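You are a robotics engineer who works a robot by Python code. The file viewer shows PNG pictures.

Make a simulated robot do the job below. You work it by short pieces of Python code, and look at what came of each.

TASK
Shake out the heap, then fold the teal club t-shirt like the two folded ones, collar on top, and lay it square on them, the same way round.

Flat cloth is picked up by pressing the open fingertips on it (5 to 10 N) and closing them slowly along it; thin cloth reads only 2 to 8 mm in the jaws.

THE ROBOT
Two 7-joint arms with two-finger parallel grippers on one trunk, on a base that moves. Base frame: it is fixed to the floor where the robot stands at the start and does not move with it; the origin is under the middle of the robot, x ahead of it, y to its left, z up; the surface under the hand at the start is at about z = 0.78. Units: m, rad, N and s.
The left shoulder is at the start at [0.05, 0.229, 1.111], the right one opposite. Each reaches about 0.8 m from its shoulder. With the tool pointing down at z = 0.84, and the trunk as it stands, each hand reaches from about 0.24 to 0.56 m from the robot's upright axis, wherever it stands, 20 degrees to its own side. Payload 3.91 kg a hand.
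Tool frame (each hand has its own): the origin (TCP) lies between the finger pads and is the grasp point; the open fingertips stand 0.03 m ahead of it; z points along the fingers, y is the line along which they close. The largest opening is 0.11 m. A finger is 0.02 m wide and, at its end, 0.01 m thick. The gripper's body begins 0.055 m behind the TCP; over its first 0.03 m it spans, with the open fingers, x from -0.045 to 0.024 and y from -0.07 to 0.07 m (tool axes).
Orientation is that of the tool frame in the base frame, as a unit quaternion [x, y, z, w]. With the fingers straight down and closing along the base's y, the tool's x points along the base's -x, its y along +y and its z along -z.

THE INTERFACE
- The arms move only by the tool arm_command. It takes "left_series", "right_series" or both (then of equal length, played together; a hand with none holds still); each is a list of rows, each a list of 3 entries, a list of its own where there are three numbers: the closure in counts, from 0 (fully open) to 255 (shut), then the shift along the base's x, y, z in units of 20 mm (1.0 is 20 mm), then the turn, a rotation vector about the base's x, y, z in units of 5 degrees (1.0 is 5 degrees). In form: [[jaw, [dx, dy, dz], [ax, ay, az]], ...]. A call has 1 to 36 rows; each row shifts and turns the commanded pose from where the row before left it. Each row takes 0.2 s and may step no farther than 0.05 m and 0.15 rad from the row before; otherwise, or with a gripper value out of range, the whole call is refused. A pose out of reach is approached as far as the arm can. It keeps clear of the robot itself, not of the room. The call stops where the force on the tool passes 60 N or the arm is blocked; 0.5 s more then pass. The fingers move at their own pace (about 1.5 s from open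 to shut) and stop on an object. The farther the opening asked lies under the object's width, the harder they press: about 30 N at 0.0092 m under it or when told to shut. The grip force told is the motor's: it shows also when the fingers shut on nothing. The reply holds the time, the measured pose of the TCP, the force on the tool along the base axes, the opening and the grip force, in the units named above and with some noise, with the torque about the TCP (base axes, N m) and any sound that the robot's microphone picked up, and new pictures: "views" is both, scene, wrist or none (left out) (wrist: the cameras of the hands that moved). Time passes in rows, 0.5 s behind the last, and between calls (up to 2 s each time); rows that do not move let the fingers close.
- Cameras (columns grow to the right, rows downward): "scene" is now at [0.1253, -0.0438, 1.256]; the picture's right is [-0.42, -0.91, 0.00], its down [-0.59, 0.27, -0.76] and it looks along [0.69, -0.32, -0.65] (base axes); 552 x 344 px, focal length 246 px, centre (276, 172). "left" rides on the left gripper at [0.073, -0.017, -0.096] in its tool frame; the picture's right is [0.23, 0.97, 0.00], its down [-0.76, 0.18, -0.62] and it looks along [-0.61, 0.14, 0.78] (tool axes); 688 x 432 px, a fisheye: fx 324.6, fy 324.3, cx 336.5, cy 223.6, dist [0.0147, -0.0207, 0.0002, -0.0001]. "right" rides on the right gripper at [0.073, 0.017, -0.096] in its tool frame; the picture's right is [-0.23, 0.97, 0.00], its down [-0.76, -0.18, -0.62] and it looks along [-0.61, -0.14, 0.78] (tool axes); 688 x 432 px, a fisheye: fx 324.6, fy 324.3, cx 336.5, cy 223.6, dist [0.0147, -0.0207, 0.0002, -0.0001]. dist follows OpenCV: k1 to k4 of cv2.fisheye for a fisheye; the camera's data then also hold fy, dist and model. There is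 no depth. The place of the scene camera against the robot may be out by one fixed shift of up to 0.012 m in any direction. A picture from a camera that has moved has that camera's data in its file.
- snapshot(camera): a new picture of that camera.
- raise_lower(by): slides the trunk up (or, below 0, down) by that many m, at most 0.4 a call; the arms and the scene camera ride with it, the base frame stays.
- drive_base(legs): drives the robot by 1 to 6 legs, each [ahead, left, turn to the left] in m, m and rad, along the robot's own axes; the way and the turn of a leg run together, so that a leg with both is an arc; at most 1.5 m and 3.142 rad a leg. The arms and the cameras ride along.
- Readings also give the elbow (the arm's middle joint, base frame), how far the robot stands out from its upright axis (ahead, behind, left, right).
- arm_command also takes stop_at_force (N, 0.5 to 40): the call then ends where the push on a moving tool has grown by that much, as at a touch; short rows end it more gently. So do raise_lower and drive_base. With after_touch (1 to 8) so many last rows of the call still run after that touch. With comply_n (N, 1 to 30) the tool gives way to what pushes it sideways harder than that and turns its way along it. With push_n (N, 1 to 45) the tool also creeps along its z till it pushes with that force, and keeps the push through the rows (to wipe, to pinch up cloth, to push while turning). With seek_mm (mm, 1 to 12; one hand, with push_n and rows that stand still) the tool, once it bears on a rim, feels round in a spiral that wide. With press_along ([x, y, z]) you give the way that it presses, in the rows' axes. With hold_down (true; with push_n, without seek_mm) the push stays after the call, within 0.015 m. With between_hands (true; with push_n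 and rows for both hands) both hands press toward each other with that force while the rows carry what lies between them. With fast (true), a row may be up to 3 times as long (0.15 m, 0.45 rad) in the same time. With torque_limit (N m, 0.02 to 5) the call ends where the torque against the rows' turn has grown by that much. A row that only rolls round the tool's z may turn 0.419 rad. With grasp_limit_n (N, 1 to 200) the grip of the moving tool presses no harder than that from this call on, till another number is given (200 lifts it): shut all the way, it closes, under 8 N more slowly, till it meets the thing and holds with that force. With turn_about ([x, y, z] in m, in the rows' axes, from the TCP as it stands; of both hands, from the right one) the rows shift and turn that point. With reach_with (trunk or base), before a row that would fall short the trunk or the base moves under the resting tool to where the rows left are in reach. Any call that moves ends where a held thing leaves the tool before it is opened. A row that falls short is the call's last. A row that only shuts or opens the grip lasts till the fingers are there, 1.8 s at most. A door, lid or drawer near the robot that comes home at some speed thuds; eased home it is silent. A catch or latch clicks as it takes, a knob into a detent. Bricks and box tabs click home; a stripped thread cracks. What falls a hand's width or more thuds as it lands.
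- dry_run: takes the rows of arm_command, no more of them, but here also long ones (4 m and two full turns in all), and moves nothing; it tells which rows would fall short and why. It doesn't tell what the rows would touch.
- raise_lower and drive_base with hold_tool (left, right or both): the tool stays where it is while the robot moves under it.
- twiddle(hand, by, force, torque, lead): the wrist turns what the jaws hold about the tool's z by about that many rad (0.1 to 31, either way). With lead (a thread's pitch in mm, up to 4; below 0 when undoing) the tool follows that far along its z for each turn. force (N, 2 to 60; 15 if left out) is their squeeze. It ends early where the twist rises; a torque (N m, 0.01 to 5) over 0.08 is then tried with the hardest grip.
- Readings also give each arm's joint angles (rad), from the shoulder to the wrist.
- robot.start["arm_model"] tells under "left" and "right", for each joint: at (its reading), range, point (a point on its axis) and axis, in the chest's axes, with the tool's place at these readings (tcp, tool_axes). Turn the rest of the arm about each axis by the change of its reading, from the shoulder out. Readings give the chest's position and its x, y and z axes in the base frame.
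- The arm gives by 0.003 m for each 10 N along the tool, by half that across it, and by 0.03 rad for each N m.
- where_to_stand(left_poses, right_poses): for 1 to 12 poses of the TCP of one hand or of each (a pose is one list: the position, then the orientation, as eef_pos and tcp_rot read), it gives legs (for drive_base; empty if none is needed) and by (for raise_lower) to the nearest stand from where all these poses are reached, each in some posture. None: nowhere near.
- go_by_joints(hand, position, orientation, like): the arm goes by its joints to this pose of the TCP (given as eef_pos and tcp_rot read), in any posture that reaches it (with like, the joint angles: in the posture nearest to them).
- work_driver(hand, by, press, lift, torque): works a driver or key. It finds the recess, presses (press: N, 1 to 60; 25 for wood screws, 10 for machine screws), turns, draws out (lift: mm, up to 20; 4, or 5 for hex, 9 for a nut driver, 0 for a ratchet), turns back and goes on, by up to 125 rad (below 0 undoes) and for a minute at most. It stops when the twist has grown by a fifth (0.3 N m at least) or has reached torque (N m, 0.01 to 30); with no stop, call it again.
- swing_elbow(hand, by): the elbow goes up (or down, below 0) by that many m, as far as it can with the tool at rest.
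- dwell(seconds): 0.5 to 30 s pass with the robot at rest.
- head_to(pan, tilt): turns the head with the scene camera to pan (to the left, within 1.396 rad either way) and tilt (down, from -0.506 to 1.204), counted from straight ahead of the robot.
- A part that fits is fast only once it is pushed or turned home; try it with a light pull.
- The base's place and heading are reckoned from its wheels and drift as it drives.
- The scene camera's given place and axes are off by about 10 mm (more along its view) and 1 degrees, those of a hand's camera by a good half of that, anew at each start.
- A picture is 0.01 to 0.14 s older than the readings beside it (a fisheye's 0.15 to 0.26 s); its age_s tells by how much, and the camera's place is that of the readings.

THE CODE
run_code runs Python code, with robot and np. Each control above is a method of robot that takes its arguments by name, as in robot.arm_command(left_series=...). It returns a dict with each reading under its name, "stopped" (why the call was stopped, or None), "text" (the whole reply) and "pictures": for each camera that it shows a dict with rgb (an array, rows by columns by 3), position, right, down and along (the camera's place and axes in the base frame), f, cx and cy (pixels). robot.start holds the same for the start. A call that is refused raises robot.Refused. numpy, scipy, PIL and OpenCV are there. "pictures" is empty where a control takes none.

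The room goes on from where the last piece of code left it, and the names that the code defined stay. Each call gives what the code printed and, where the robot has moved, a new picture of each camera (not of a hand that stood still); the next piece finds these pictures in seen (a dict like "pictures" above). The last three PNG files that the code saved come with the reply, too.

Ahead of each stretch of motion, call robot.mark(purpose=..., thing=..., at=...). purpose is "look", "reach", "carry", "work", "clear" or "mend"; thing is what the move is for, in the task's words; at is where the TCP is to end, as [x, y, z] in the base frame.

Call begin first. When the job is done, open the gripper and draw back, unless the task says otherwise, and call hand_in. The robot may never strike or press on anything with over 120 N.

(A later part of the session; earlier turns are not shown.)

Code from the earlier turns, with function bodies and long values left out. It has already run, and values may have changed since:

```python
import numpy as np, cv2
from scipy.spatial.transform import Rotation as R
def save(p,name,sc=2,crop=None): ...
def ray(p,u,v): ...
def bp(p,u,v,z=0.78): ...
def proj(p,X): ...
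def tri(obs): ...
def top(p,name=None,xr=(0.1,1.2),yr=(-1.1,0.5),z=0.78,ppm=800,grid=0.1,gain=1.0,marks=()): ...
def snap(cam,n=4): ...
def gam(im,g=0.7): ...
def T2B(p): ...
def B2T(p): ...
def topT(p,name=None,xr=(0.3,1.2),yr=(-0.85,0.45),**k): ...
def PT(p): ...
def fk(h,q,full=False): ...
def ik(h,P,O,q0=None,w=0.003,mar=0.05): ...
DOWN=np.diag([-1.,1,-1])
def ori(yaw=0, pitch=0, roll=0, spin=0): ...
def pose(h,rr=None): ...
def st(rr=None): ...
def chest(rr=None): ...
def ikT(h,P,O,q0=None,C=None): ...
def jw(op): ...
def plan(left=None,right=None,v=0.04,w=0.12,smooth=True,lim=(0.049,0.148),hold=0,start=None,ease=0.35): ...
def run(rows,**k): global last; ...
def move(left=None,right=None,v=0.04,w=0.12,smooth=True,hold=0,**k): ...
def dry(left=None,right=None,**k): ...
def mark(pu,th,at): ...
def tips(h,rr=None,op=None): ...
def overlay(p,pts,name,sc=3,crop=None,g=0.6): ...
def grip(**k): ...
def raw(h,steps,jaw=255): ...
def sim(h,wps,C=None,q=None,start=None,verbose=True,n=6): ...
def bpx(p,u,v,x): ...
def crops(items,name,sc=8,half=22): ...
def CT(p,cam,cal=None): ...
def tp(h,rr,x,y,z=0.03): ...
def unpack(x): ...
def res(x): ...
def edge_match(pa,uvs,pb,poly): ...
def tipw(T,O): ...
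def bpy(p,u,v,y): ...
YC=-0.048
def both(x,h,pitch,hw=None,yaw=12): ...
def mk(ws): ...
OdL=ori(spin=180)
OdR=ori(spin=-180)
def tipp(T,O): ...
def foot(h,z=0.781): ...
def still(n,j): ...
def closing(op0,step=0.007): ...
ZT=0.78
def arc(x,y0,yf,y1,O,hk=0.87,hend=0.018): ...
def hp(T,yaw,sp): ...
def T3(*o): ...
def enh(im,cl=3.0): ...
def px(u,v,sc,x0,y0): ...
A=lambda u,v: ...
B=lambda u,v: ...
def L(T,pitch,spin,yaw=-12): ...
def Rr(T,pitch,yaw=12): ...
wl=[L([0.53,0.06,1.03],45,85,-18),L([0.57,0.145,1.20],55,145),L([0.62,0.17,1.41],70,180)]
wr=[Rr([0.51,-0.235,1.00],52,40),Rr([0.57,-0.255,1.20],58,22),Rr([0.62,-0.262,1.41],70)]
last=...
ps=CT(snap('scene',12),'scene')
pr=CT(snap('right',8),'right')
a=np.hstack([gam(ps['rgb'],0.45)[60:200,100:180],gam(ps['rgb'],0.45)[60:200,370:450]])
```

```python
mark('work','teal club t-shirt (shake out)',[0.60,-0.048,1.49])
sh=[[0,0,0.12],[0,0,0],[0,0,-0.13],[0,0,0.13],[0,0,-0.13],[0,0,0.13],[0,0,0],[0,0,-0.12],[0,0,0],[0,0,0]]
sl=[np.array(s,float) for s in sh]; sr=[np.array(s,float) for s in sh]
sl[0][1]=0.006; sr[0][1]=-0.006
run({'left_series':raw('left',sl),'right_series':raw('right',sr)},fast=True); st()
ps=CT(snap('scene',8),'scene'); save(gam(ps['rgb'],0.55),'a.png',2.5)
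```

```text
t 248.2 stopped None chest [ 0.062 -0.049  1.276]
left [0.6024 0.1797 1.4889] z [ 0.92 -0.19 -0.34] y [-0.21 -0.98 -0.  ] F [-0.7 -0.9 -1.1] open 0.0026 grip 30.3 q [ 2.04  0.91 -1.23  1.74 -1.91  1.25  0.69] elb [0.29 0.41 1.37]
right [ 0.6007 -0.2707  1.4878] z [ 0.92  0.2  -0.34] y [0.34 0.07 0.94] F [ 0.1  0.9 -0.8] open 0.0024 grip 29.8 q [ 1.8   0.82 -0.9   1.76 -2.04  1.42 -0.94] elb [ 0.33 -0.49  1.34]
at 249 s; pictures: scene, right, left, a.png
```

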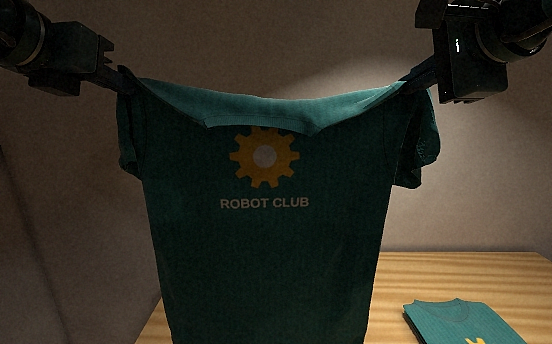

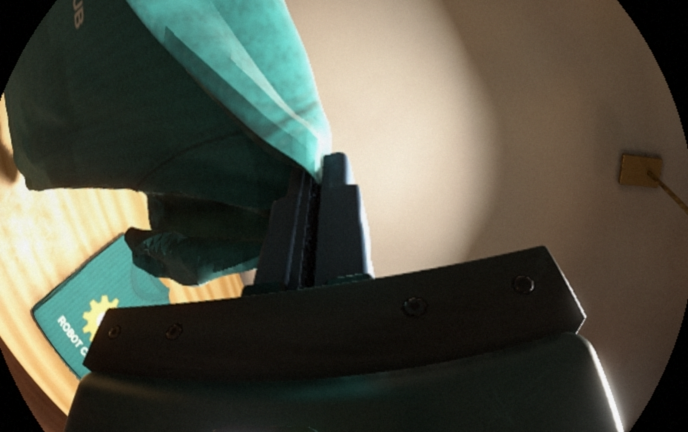

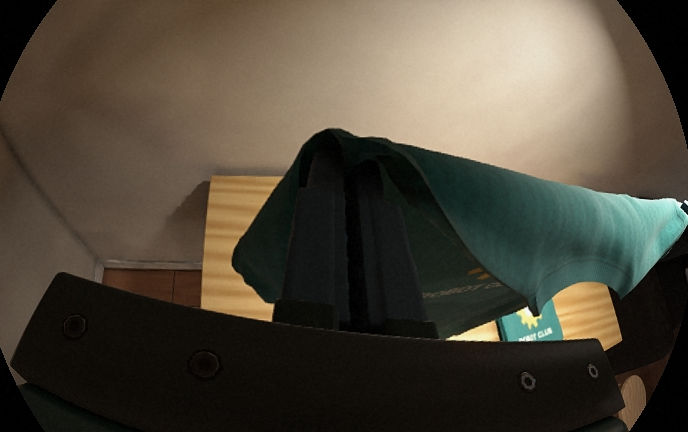

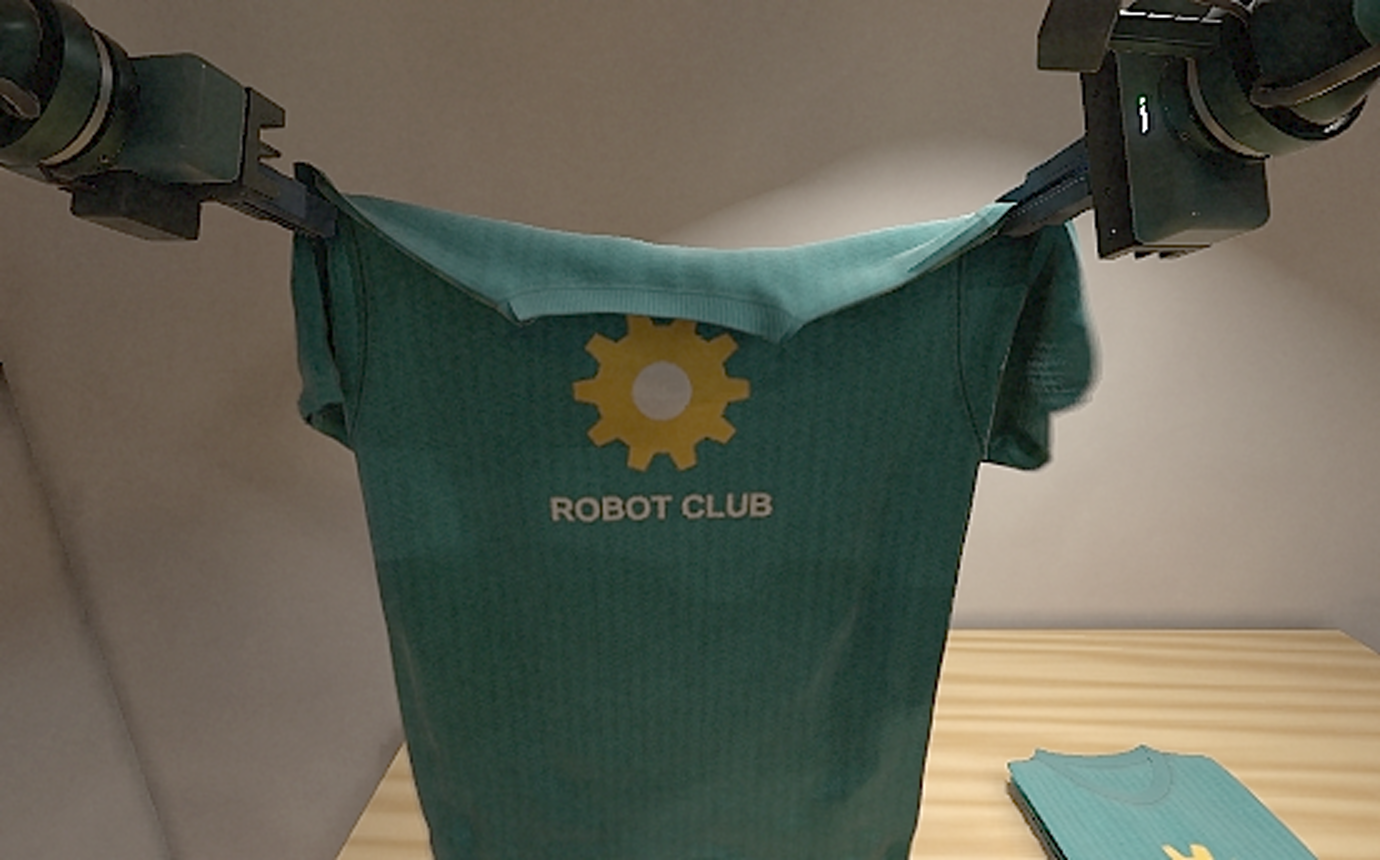

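```python
ps=CT(snap('scene',12),'scene'); pl=CT(snap('left',8),'left')
a=np.hstack([gam(ps['rgb'],0.45)[60:200,100:180],gam(ps['rgb'],0.45)[60:200,370:450]]); save(a,'a.png',7)
save(gam(pl['rgb'],0.45),'b.png',4,(200,110,450,330))
last=robot.head_to(pan=0,tilt=0.7)
ps=CT(snap('scene',8),'scene'); save(gam(ps['rgb'],0.55),'c.png',2.5)
```

```text
at 251 s; pictures: scene, a.png, b.png, c.png
```

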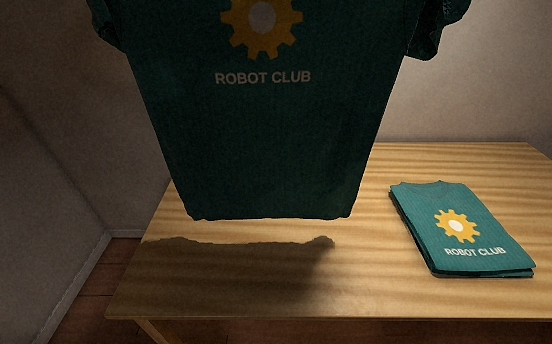

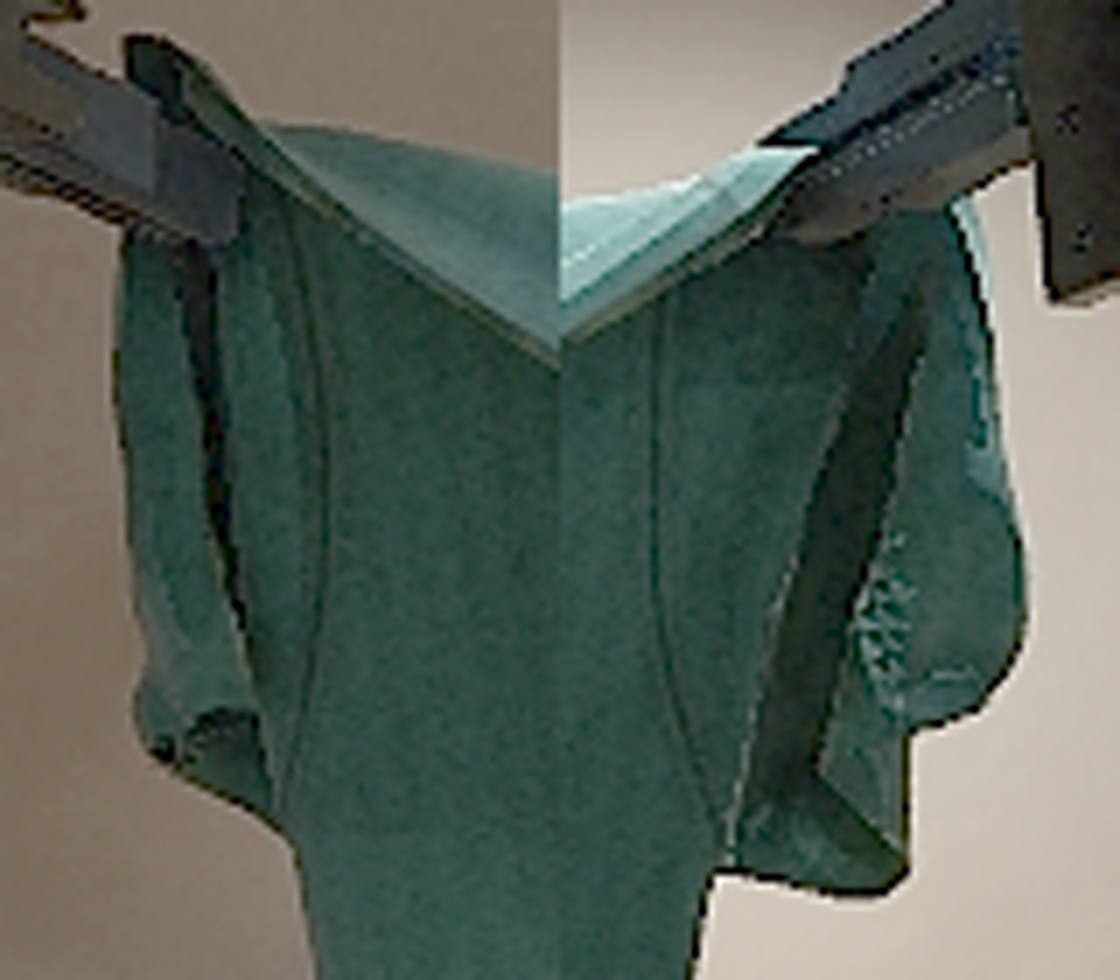

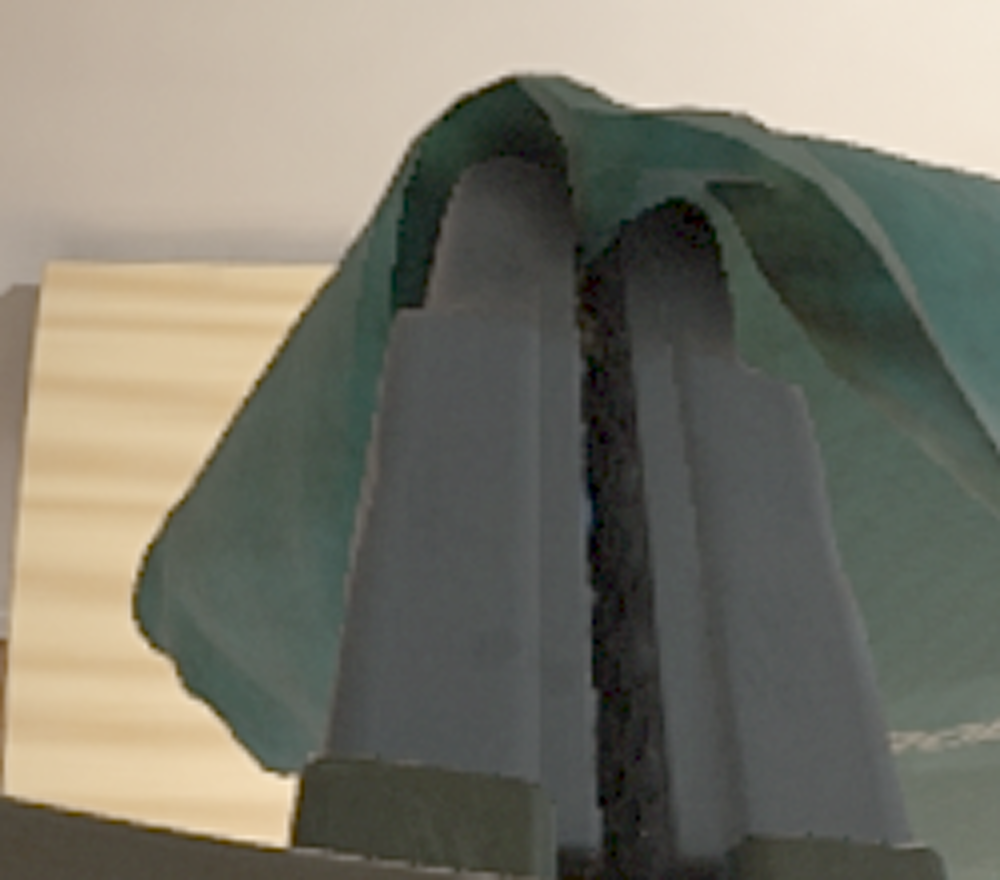

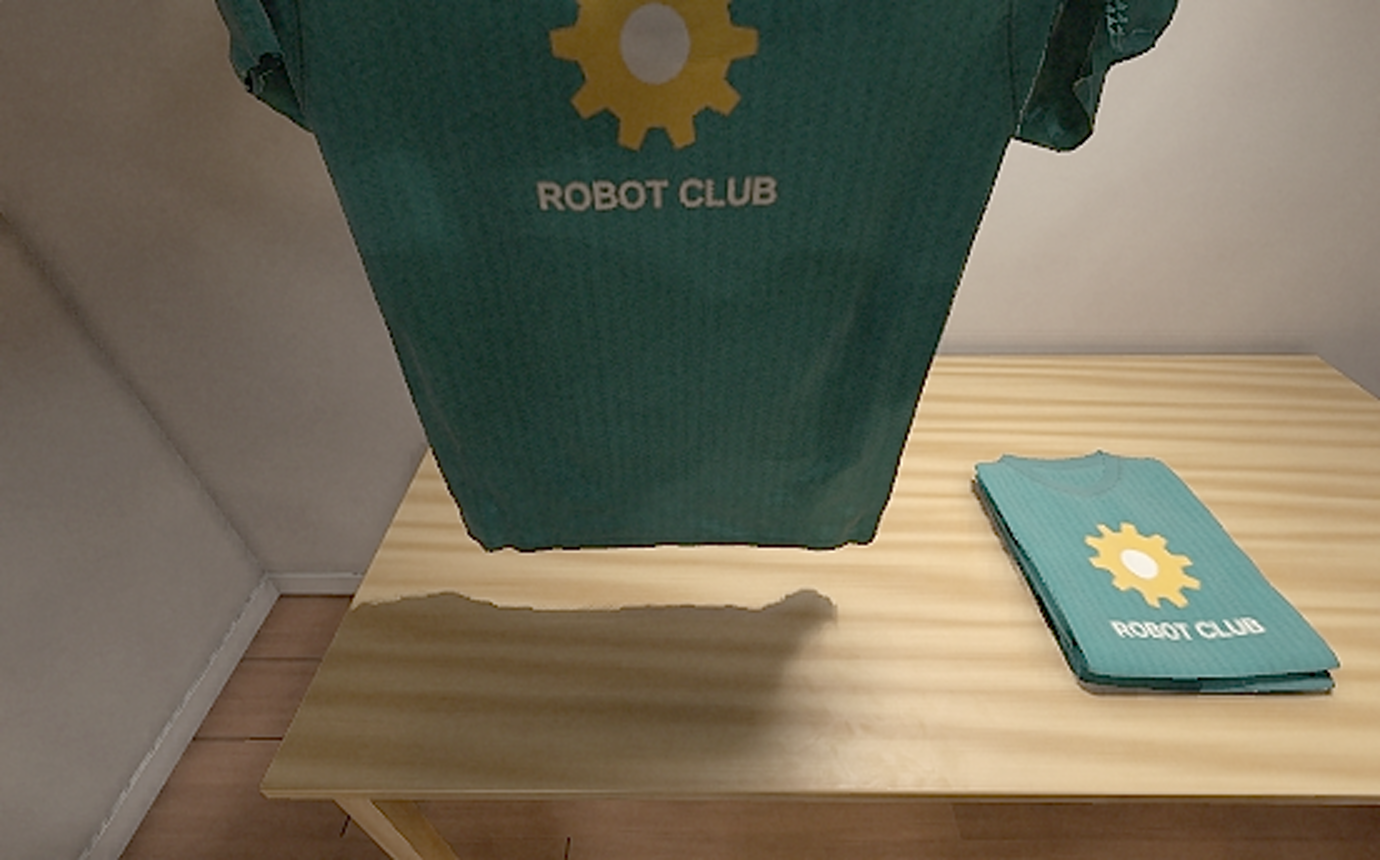

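```python
for u,v in((470,540),(680,545),(875,542)):
    print(bpx(ps,*np.array(px(u,v,2.5,0,0)),0.625).round(3))
def both2(x,h,pitch,hw=0.2215,pl_=None,yaw=12):
    return (tipw([x,YC+hw,ZT+h],ori(yaw=-yaw,pitch=pl_ or max(pitch,50),spin=180)),tipw([x,YC-hw,ZT+h],ori(yaw=yaw,pitch=pitch,spin=-90)))
def mk2(ws):
    b=[both2(*w) for w in ws]; return [x[0] for x in b],[x[1] for x in b]
wl,wr=mk2([(1.0,0.66,82),(1.07,0.62,84),(1.045,0.585,82),(0.965,0.51,76),(0.84,0.395,62),(0.71,0.26,42)])
C=(0.24,-0.048,1.276); dd=np.array([0.178,0,0])
sim('left',wl,C=C,start=(pose('left')[0]+dd,pose('left')[1])); sim('right',wr,C=C,start=(pose('right')[0]+dd,pose('right')[1]));
```

```text
[0.625 0.181 0.905]
[ 0.625 -0.047  0.895]
[ 0.625 -0.258  0.899]
left [0.98 0.18 1.44] [ 1.8   0.58 -1.31  1.08 -2.11  0.65  0.48] err 0.0 0.0
left [1.05 0.18 1.4 ] [ 1.73  0.34 -1.26  0.6  -1.87  0.43  0.07] err 0.0 0.0
left [1.03 0.18 1.37] [ 1.66  0.5  -1.3   0.91 -2.13  0.48  0.41] err 0.0 0.0
left [0.95 0.18 1.29] [ 1.51  0.77 -1.27  1.46 -2.42  0.68  0.77] err 0.0 0.0
left [0.82 0.18 1.18] [ 1.36  1.03 -1.32  1.97 -2.47  0.91  0.97] err 0.0 0.0
left [0.7  0.18 1.05] [ 1.1   1.21 -1.45  2.31 -2.72  0.98  1.21] err 0.0 0.0
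right [ 0.98 -0.27  1.44] [ 1.65  0.53 -0.99  1.08 -2.25  0.77 -1.22] err 0.0 0.0
right [ 1.05 -0.27  1.4 ] [ 1.65  0.3  -0.97  0.59 -2.07  0.51 -1.57] err 0.0 0.0
right [ 1.03 -0.27  1.37] [ 1.54  0.45 -0.99  0.91 -2.26  0.58 -1.3 ] err 0.0 0.0
right [ 0.95 -0.27  1.29] [ 1.33  0.7  -0.97  1.46 -2.45  0.78 -0.98] err 0.0 0.0
right [ 0.82 -0.27  1.18] [ 1.1   0.97 -1.    1.97 -2.48  1.   -0.75] err 0.0 0.0
right [ 0.7  -0.27  1.05] [ 0.89  1.14 -1.12  2.27 -2.47  1.14 -0.6 ] err 0.0 0.0
at 251 s; pictures: none, as the robot has not moved
```

```python
mark('carry','teal club t-shirt',[0.46,-0.048,0.81])
last=robot.drive_base(legs=[[0.178,0,0]]); st()
wl,wr=mk2([(0.96,0.675,80),(1.06,0.635,84)])
move(left=wl,right=wr,v=0.035,hold=3)
wl,wr=mk2([(1.04,0.58,82),(0.95,0.50,76),(0.82,0.38,62),(0.69,0.245,42)])
move(left=wl,right=wr,v=0.035); st()
ps=CT(snap('scene',6),'scene'); save(gam(ps['rgb'],0.6),'c.png',2.5)
```

```text
t 252.9 stopped None chest [ 0.244 -0.048  1.276]
left [0.7832 0.1816 1.4888] z [ 0.92 -0.19 -0.34] y [-0.2  -0.98 -0.  ] F [-0.5 -0.8 -0.9] open 0.0026 grip 29.7 q [ 2.04  0.91 -1.23  1.74 -1.91  1.25  0.69] elb [0.47 0.42 1.37]
right [ 0.7829 -0.2687  1.4876] z [ 0.92  0.2  -0.34] y [0.34 0.07 0.94] F [ 0.3  0.9 -0.8] open 0.0024 grip 30.5 q [ 1.8   0.82 -0.9   1.76 -2.04  1.42 -0.94] elb [ 0.51 -0.49  1.34]
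t 259.9 stopped None chest [ 0.243 -0.048  1.275]
left [0.6752 0.1768 1.0388] z [ 0.75 -0.15 -0.64] y [-0.21 -0.98 -0.01] F [-0.7 -0.6 -0.4] open 0.0024 grip 30.2 q [ 1.03  1.24 -1.47  2.37 -2.82  1.    1.26] elb [0.4  0.47 1.22]
right [ 0.6768 -0.2726  1.0403] z [ 0.66  0.14 -0.74] y [0.73 0.16 0.67] F [-0.   0.8 -0.1] open 0.0024 grip 30.1 q [ 0.8   1.18 -1.11  2.34 -2.56  1.13 -0.55] elb [ 0.4  -0.56  1.19]
at 261 s; pictures: scene, right, left, c.png
```

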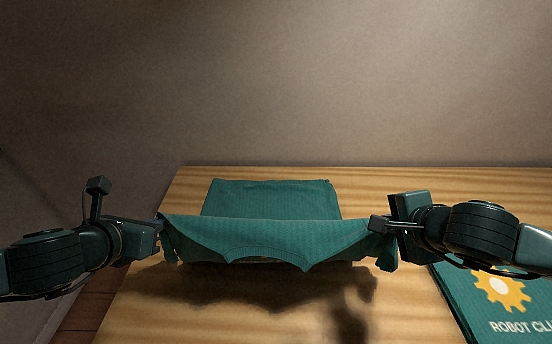

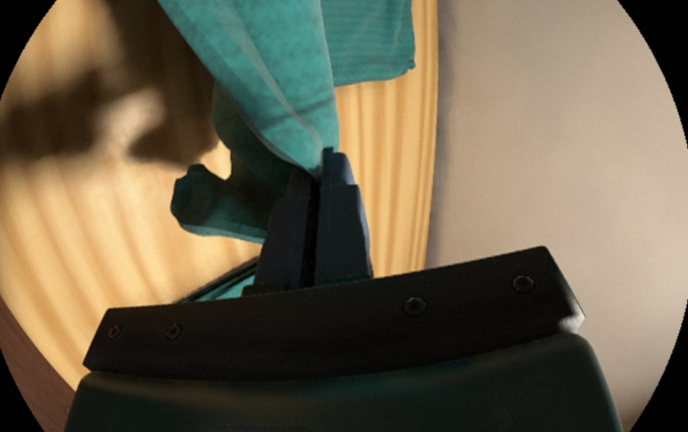

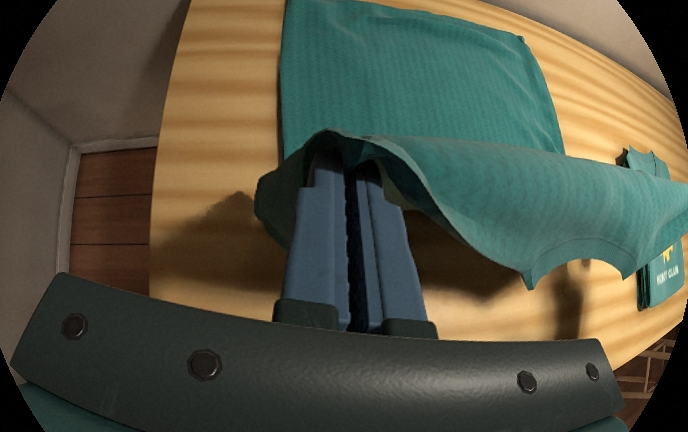

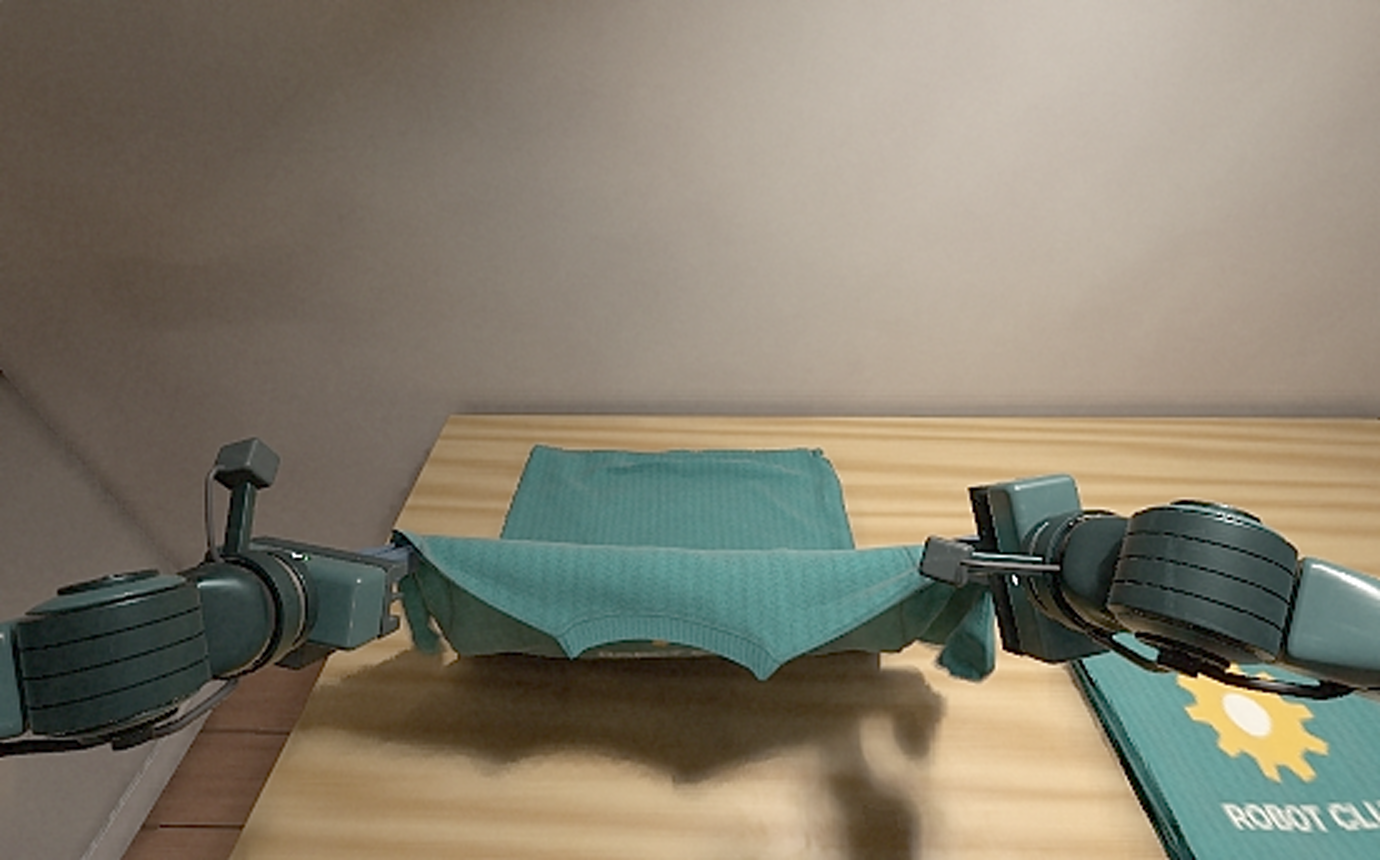

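```python
print('hem',[bp(ps,*np.array(px(u,v,2.5,0,0)),0.783).round(3) for u,v in((537,446),(820,450))])
last=robot.drive_base(legs=[[-0.105,0,0]]); st()
def b3(x,h,pitch,hw,pl_,yl): return (tipw([x,YC+hw,ZT+h],ori(yaw=yl,pitch=pl_,spin=180)),tipw([x,YC-hw,ZT+h],ori(yaw=12,pitch=pitch,spin=-90)))
ws=[b3(0.54,0.185,32,0.2215,42,-18),b3(0.487,0.11,22,0.2215,36,-20),b3(0.475,0.06,20,0.215,34,-20),b3(0.468,0.03,20,0.215,34,-20),b3(0.463,0.018,20,0.222,34,-20)]
wl=[w[0] for w in ws]; wr=[w[1] for w in ws]
dry(wl,wr); sim('left',wl); sim('right',wr);
```

```text
hem [array([1.095, 0.188, 0.783]), array([ 1.084, -0.254,  0.783])]
t 264.1 stopped None chest [ 0.138 -0.048  1.275]
left [0.5698 0.1773 1.0389] z [ 0.75 -0.15 -0.64] y [-0.21 -0.98 -0.01] F [-0.6 -0.6 -0.7] open 0.0024 grip 29.7 q [ 1.03  1.24 -1.47  2.37 -2.82  1.    1.26] elb [0.29 0.47 1.22]
right [ 0.5726 -0.2719  1.041 ] z [ 0.66  0.14 -0.74] y [0.72 0.16 0.67] F [-0.2  1.  -0.3] open 0.0024 grip 30.2 q [ 0.8   1.18 -1.11  2.34 -2.56  1.13 -0.55] elb [ 0.29 -0.56  1.19]
7 rows
every row is in reach
left [0.53 0.18 0.98] [ 0.85  1.27 -1.45  2.36 -2.81  0.9   1.14] err 0.0 0.0
left [0.48 0.18 0.91] [-0.28  0.9  -0.41  2.3  -2.81  1.    0.51] err 0.0 0.0
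left [0.46 0.17 0.86] [-0.47  0.29 -0.06  2.18 -2.81  1.09 -0.16] err 0.001 0.01
left [0.46 0.17 0.83] [-0.5   0.08  0.05  2.1  -2.81  1.05 -0.41] err 0.001 0.01
left [0.45 0.18 0.81] [-0.51  0.06  0.08  2.07 -2.8   1.02 -0.47] err 0.0 0.01
right [ 0.53 -0.27  0.98] [ 0.72  1.17 -1.19  2.34 -2.55  1.17 -0.53] err 0.0 0.0
right [ 0.48 -0.27  0.91] [ 0.61  1.13 -1.29  2.28 -2.61  1.17 -0.51] err 0.0 0.0
right [ 0.47 -0.26  0.86] [ 0.54  1.05 -1.34  2.17 -2.7   1.12 -0.49] err 0.0 0.0
right [ 0.46 -0.26  0.83] [ 0.49  1.02 -1.37  2.1  -2.77  1.06 -0.47] err 0.0 0.0
right [ 0.46 -0.27  0.82] [ 0.46  1.03 -1.38  2.07 -2.8   1.02 -0.46] err 0.0 0.0
at 264 s; pictures: scene, right, left
```

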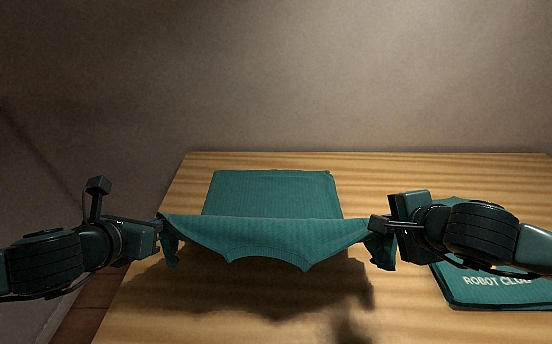

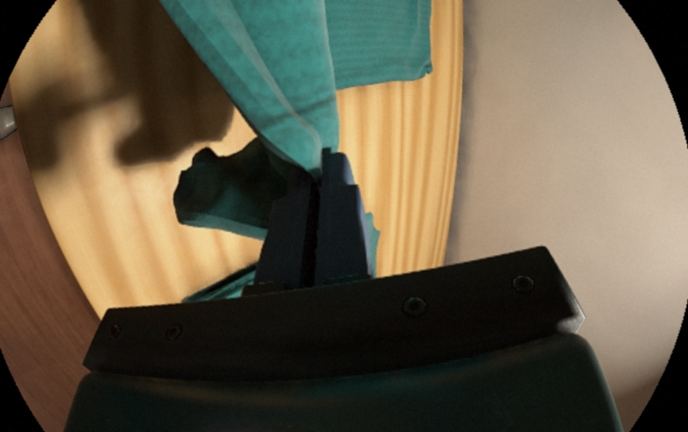

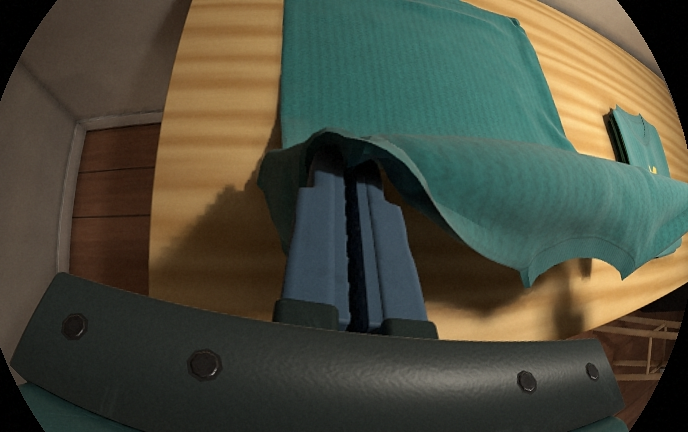

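```python
ps=CT(seen['scene'],'scene')
print('hem',[bp(ps,*np.array(q),0.783).round(3) for q in((214,170),(329,171))])
for yl in(-30,-15,0,15):
  for p in(25,35,45,55):
    w=[b3(0.54,0.185,32,0.2215,(50+p)/2,(yl-12)/2)[0],b3(0.487,0.11,22,0.2215,p,yl)[0],b3(0.463,0.018,20,0.222,p,yl)[0]]
    q=sim('left',w,verbose=False); print(yl,p,q.round(2))
```

```text
hem [array([1.04 , 0.201, 0.783]), array([ 1.032, -0.266,  0.783])]
-30 25 [ 0.59  1.1  -1.55  2.05 -2.81  0.75  0.88]
-30 35 [-0.28  0.9  -0.57  2.04 -2.81  0.67  0.34]
-30 45 [-0.46  0.8  -0.4   1.99 -2.81  0.43  0.18]
-30 55 [-0.53  0.76 -0.36  1.9  -2.81  0.16  0.11]
-15 25 [-0.15  0.83 -0.63  2.07 -2.81  1.03  0.59]
-15 35 [-0.5  -0.2   0.23  2.07 -2.81  1.03 -0.68]
-15 45 [-0.61  0.02  0.09  2.03 -2.7   0.71 -0.54]
-15 55 [-0.66  0.22 -0.03  1.95 -2.61  0.34 -0.44]
0 25 [ 1.07  0.91 -2.08  2.07 -2.81  1.04  1.71]
0 35 [ 1.37  0.57 -2.52  2.06 -2.81  1.15  2.18]
0 45 [-0.59 -0.35  0.24  2.03 -2.81  0.67 -0.65]
0 55 [-0.66 -0.24  0.15  1.97 -2.69  0.38 -0.66]
15 25 [ 1.36  0.61 -2.52  2.07 -2.81  1.11  2.38]
15 35 [ 1.31  0.49 -2.52  2.05 -2.81  1.32  2.48]
15 45 [ 1.24  0.38 -2.52  2.   -2.81  1.54  2.58]
15 55 [-0.67 -0.35  0.16  1.92 -2.81  0.22 -0.51]
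at 264 s; pictures: none, as the robot has not moved
```

```python
ws=[b3(0.545,0.185,32,0.2215,36,-20),b3(0.50,0.11,22,0.2215,27,-27),b3(0.476,0.06,20,0.219,25,-29),b3(0.466,0.033,20,0.219,25,-30),b3(0.460,0.020,20,0.222,25,-30)]
wl=[w[0] for w in ws]; wr=[w[1] for w in ws]
move(left=wl,right=wr,v=0.025,hold=1); st()
last=robot.head_to(pan=0,tilt=0.95)
ps=CT(snap('scene',6),'scene'); save(gam(ps['rgb'],0.6),'c.png',2.5)
top(dict(ps,rgb=gam(ps['rgb'],0.7)),'t.png',xr=(0.3,1.15),yr=(-0.55,0.45),z=0.784,ppm=1100)
```

```text
t 269.6 stopped None chest [ 0.138 -0.048  1.276]
left [0.4531 0.1784 0.8181] z [ 0.36 -0.21 -0.91] y [-0.5  -0.87  0.  ] F [-0.4 -0.3  0.2] open 0.0024 grip 30.3 q [ 0.72  1.1  -1.71  2.06 -2.84  0.74  0.97] elb [0.29 0.45 1.16]
right [ 0.454  -0.272   0.8186] z [ 0.33  0.08 -0.94] y [0.92 0.19 0.34] F [-0.1  0.2  0.1] open 0.0024 grip 30.2 q [ 0.44  1.03 -1.35  2.08 -2.79  1.02 -0.48] elb [ 0.27 -0.53  1.12]
at 271 s; pictures: scene, right, left, c.png, t.png
```

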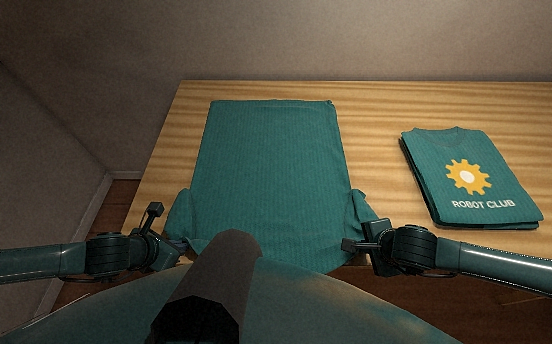

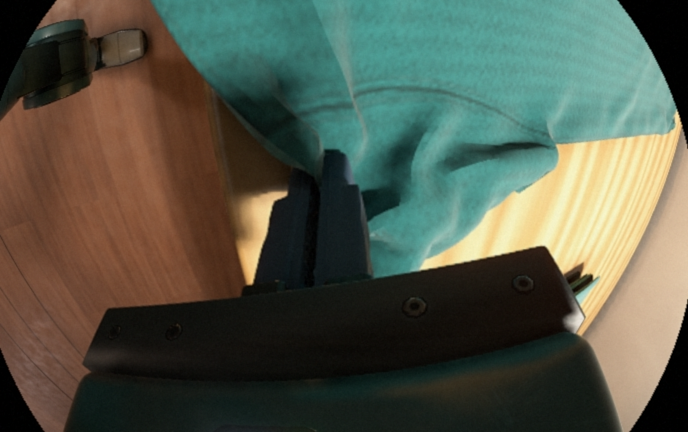

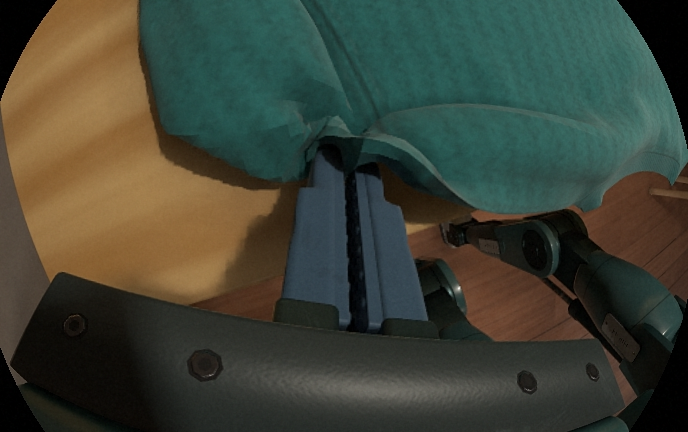

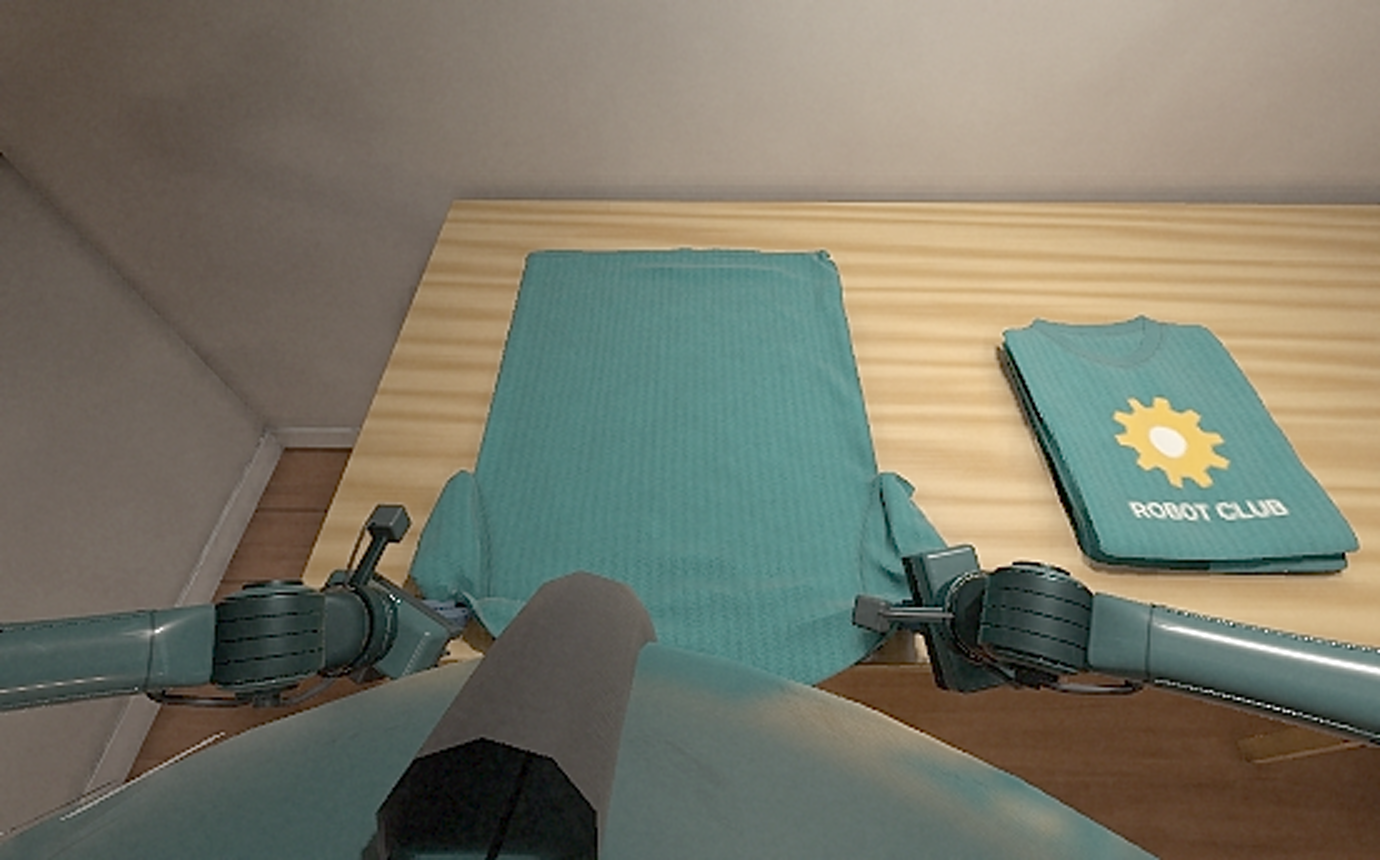

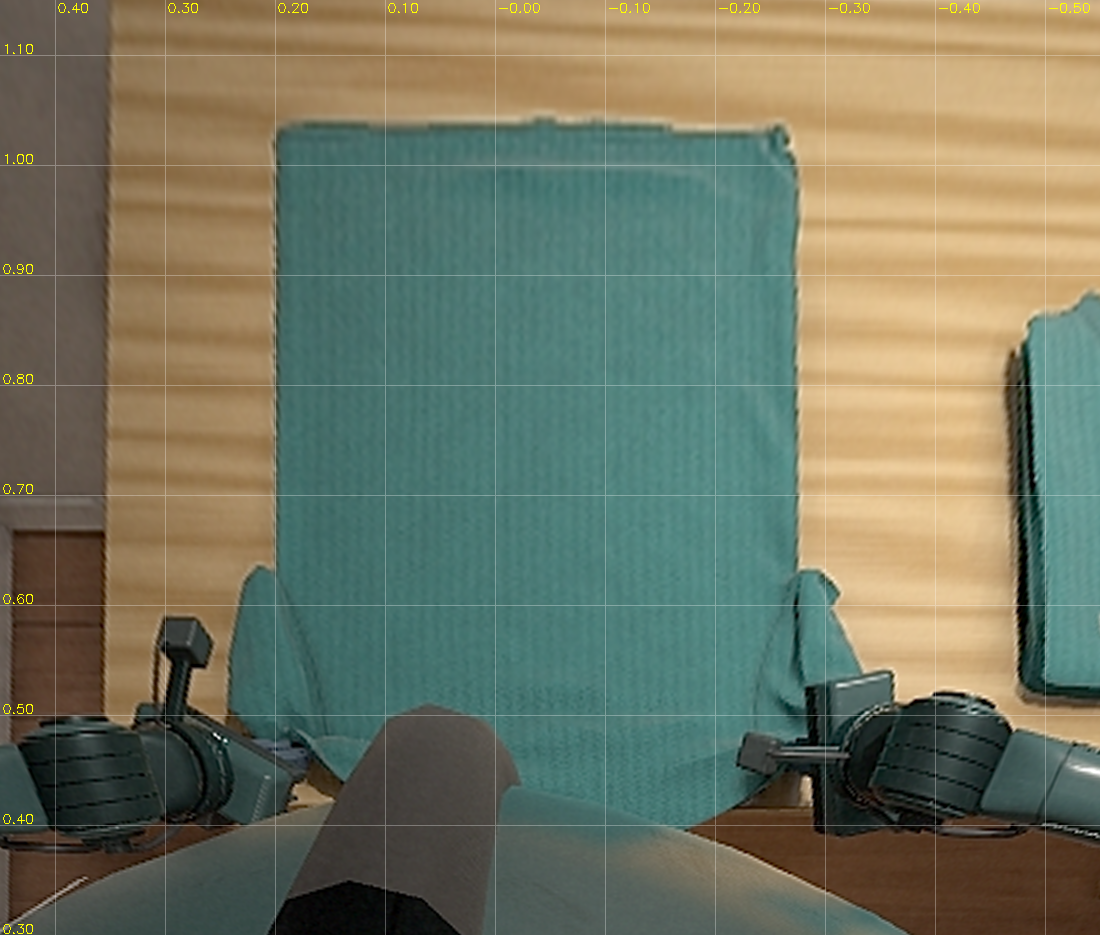

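```python
print(R.from_matrix(OdL@DOWN.T).as_euler('zyx',degrees=True).round(0),R.from_matrix(OdR@DOWN.T).as_euler('zyx',degrees=True).round(0))
PL,OL=pose('left'); PR,ORr=pose('right')
OvL=ori(yaw=0,pitch=0,spin=180); OvR=ori(yaw=0,pitch=0,spin=-180)
wl=[(PL+[-0.03,0.004,0.012],OL),(PL+[-0.03,0.03,0.07],OL,jw(0.04)),(tipp([0.51,0.245,0.91],OvL),OvL)]
wr=[(PR+[-0.025,-0.006,0.022],ORr),(PR+[-0.02,-0.03,0.08],ori(yaw=8,pitch=15,spin=-110),jw(0.04)),(tipp([0.51,-0.335,0.91],OvR),OvR)]
sim('left',[w[:2] for w in wl]); sim('right',[w[:2] for w in wr]); dry(wl,wr)
```

```text
[180.   0.  -0.] [-180.    0.   -0.]
left [0.42 0.18 0.83] [ 0.04  1.11 -0.98  2.16 -2.81  0.84  0.65] err 0.0 0.0
left [0.42 0.21 0.89] [ 0.06  1.32 -0.92  2.32 -2.68  0.83  0.67] err 0.0 0.0
left [0.51 0.24 0.94] [ 0.52  1.04 -0.8   2.01 -2.07  1.59  0.77] err 0.0 0.0
right [ 0.43 -0.28  0.84] [ 0.23  1.09 -1.14  2.2  -2.81  1.08 -0.53] err 0.0 0.0
right [ 0.43 -0.3   0.9 ] [ 0.26  1.2  -0.99  2.33 -2.55  1.23 -0.22] err 0.0 0.0
right [ 0.51 -0.34  0.94] [ 0.42  0.98 -0.67  2.03 -2.13  1.66  0.75] err 0.0 0.0
16 rows
every row is in reach
at 271 s; pictures: scene
```

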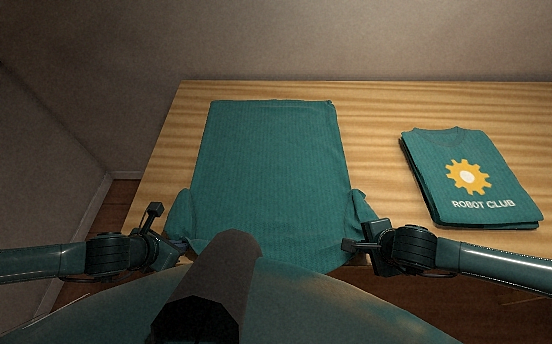

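```python
mark('clear','teal club t-shirt',[0.42,-0.048,0.89])
grip(left=jw(0.016),right=jw(0.016))
mark('reach','sleeves of the teal club t-shirt',tipp([0.51,0.245,0.91],OvL))
move(left=wl,right=wr,v=0.03,hold=1); st()
ps=CT(snap('scene',6),'scene'); pl=CT(snap('left',4),'left'); pr=CT(snap('right',4),'right')
top(dict(ps,rgb=gam(ps['rgb'],0.7)),'t.png',xr=(0.3,1.15),yr=(-0.55,0.45),z=0.784,ppm=1100)
save(gam(pl['rgb'],0.6),'a.png',2); save(gam(pr['rgb'],0.7),'b.png',2)
```

```text
t 275.6 stopped None chest [ 0.139 -0.048  1.276]
left [0.5103 0.2448 0.9398] z [ 0.  0. -1.] y [-0. -1.  0.] F [ 0.1  0.  -0.1] open 0.0405 grip 0.1 q [ 0.76  1.12 -1.11  2.01 -1.99  1.46  0.83] elb [0.3  0.45 1.17]
right [ 0.5106 -0.3349  0.9402] z [-0. -0. -1.] y [ 0. -1.  0.] F [-0.1  0.2  0. ] open 0.0405 grip 0.1 q [ 0.62  1.08 -0.93  2.02 -2.04  1.53  0.82] elb [ 0.29 -0.54  1.15]
at 276 s; pictures: scene, right, left, t.png, a.png, b.png
```

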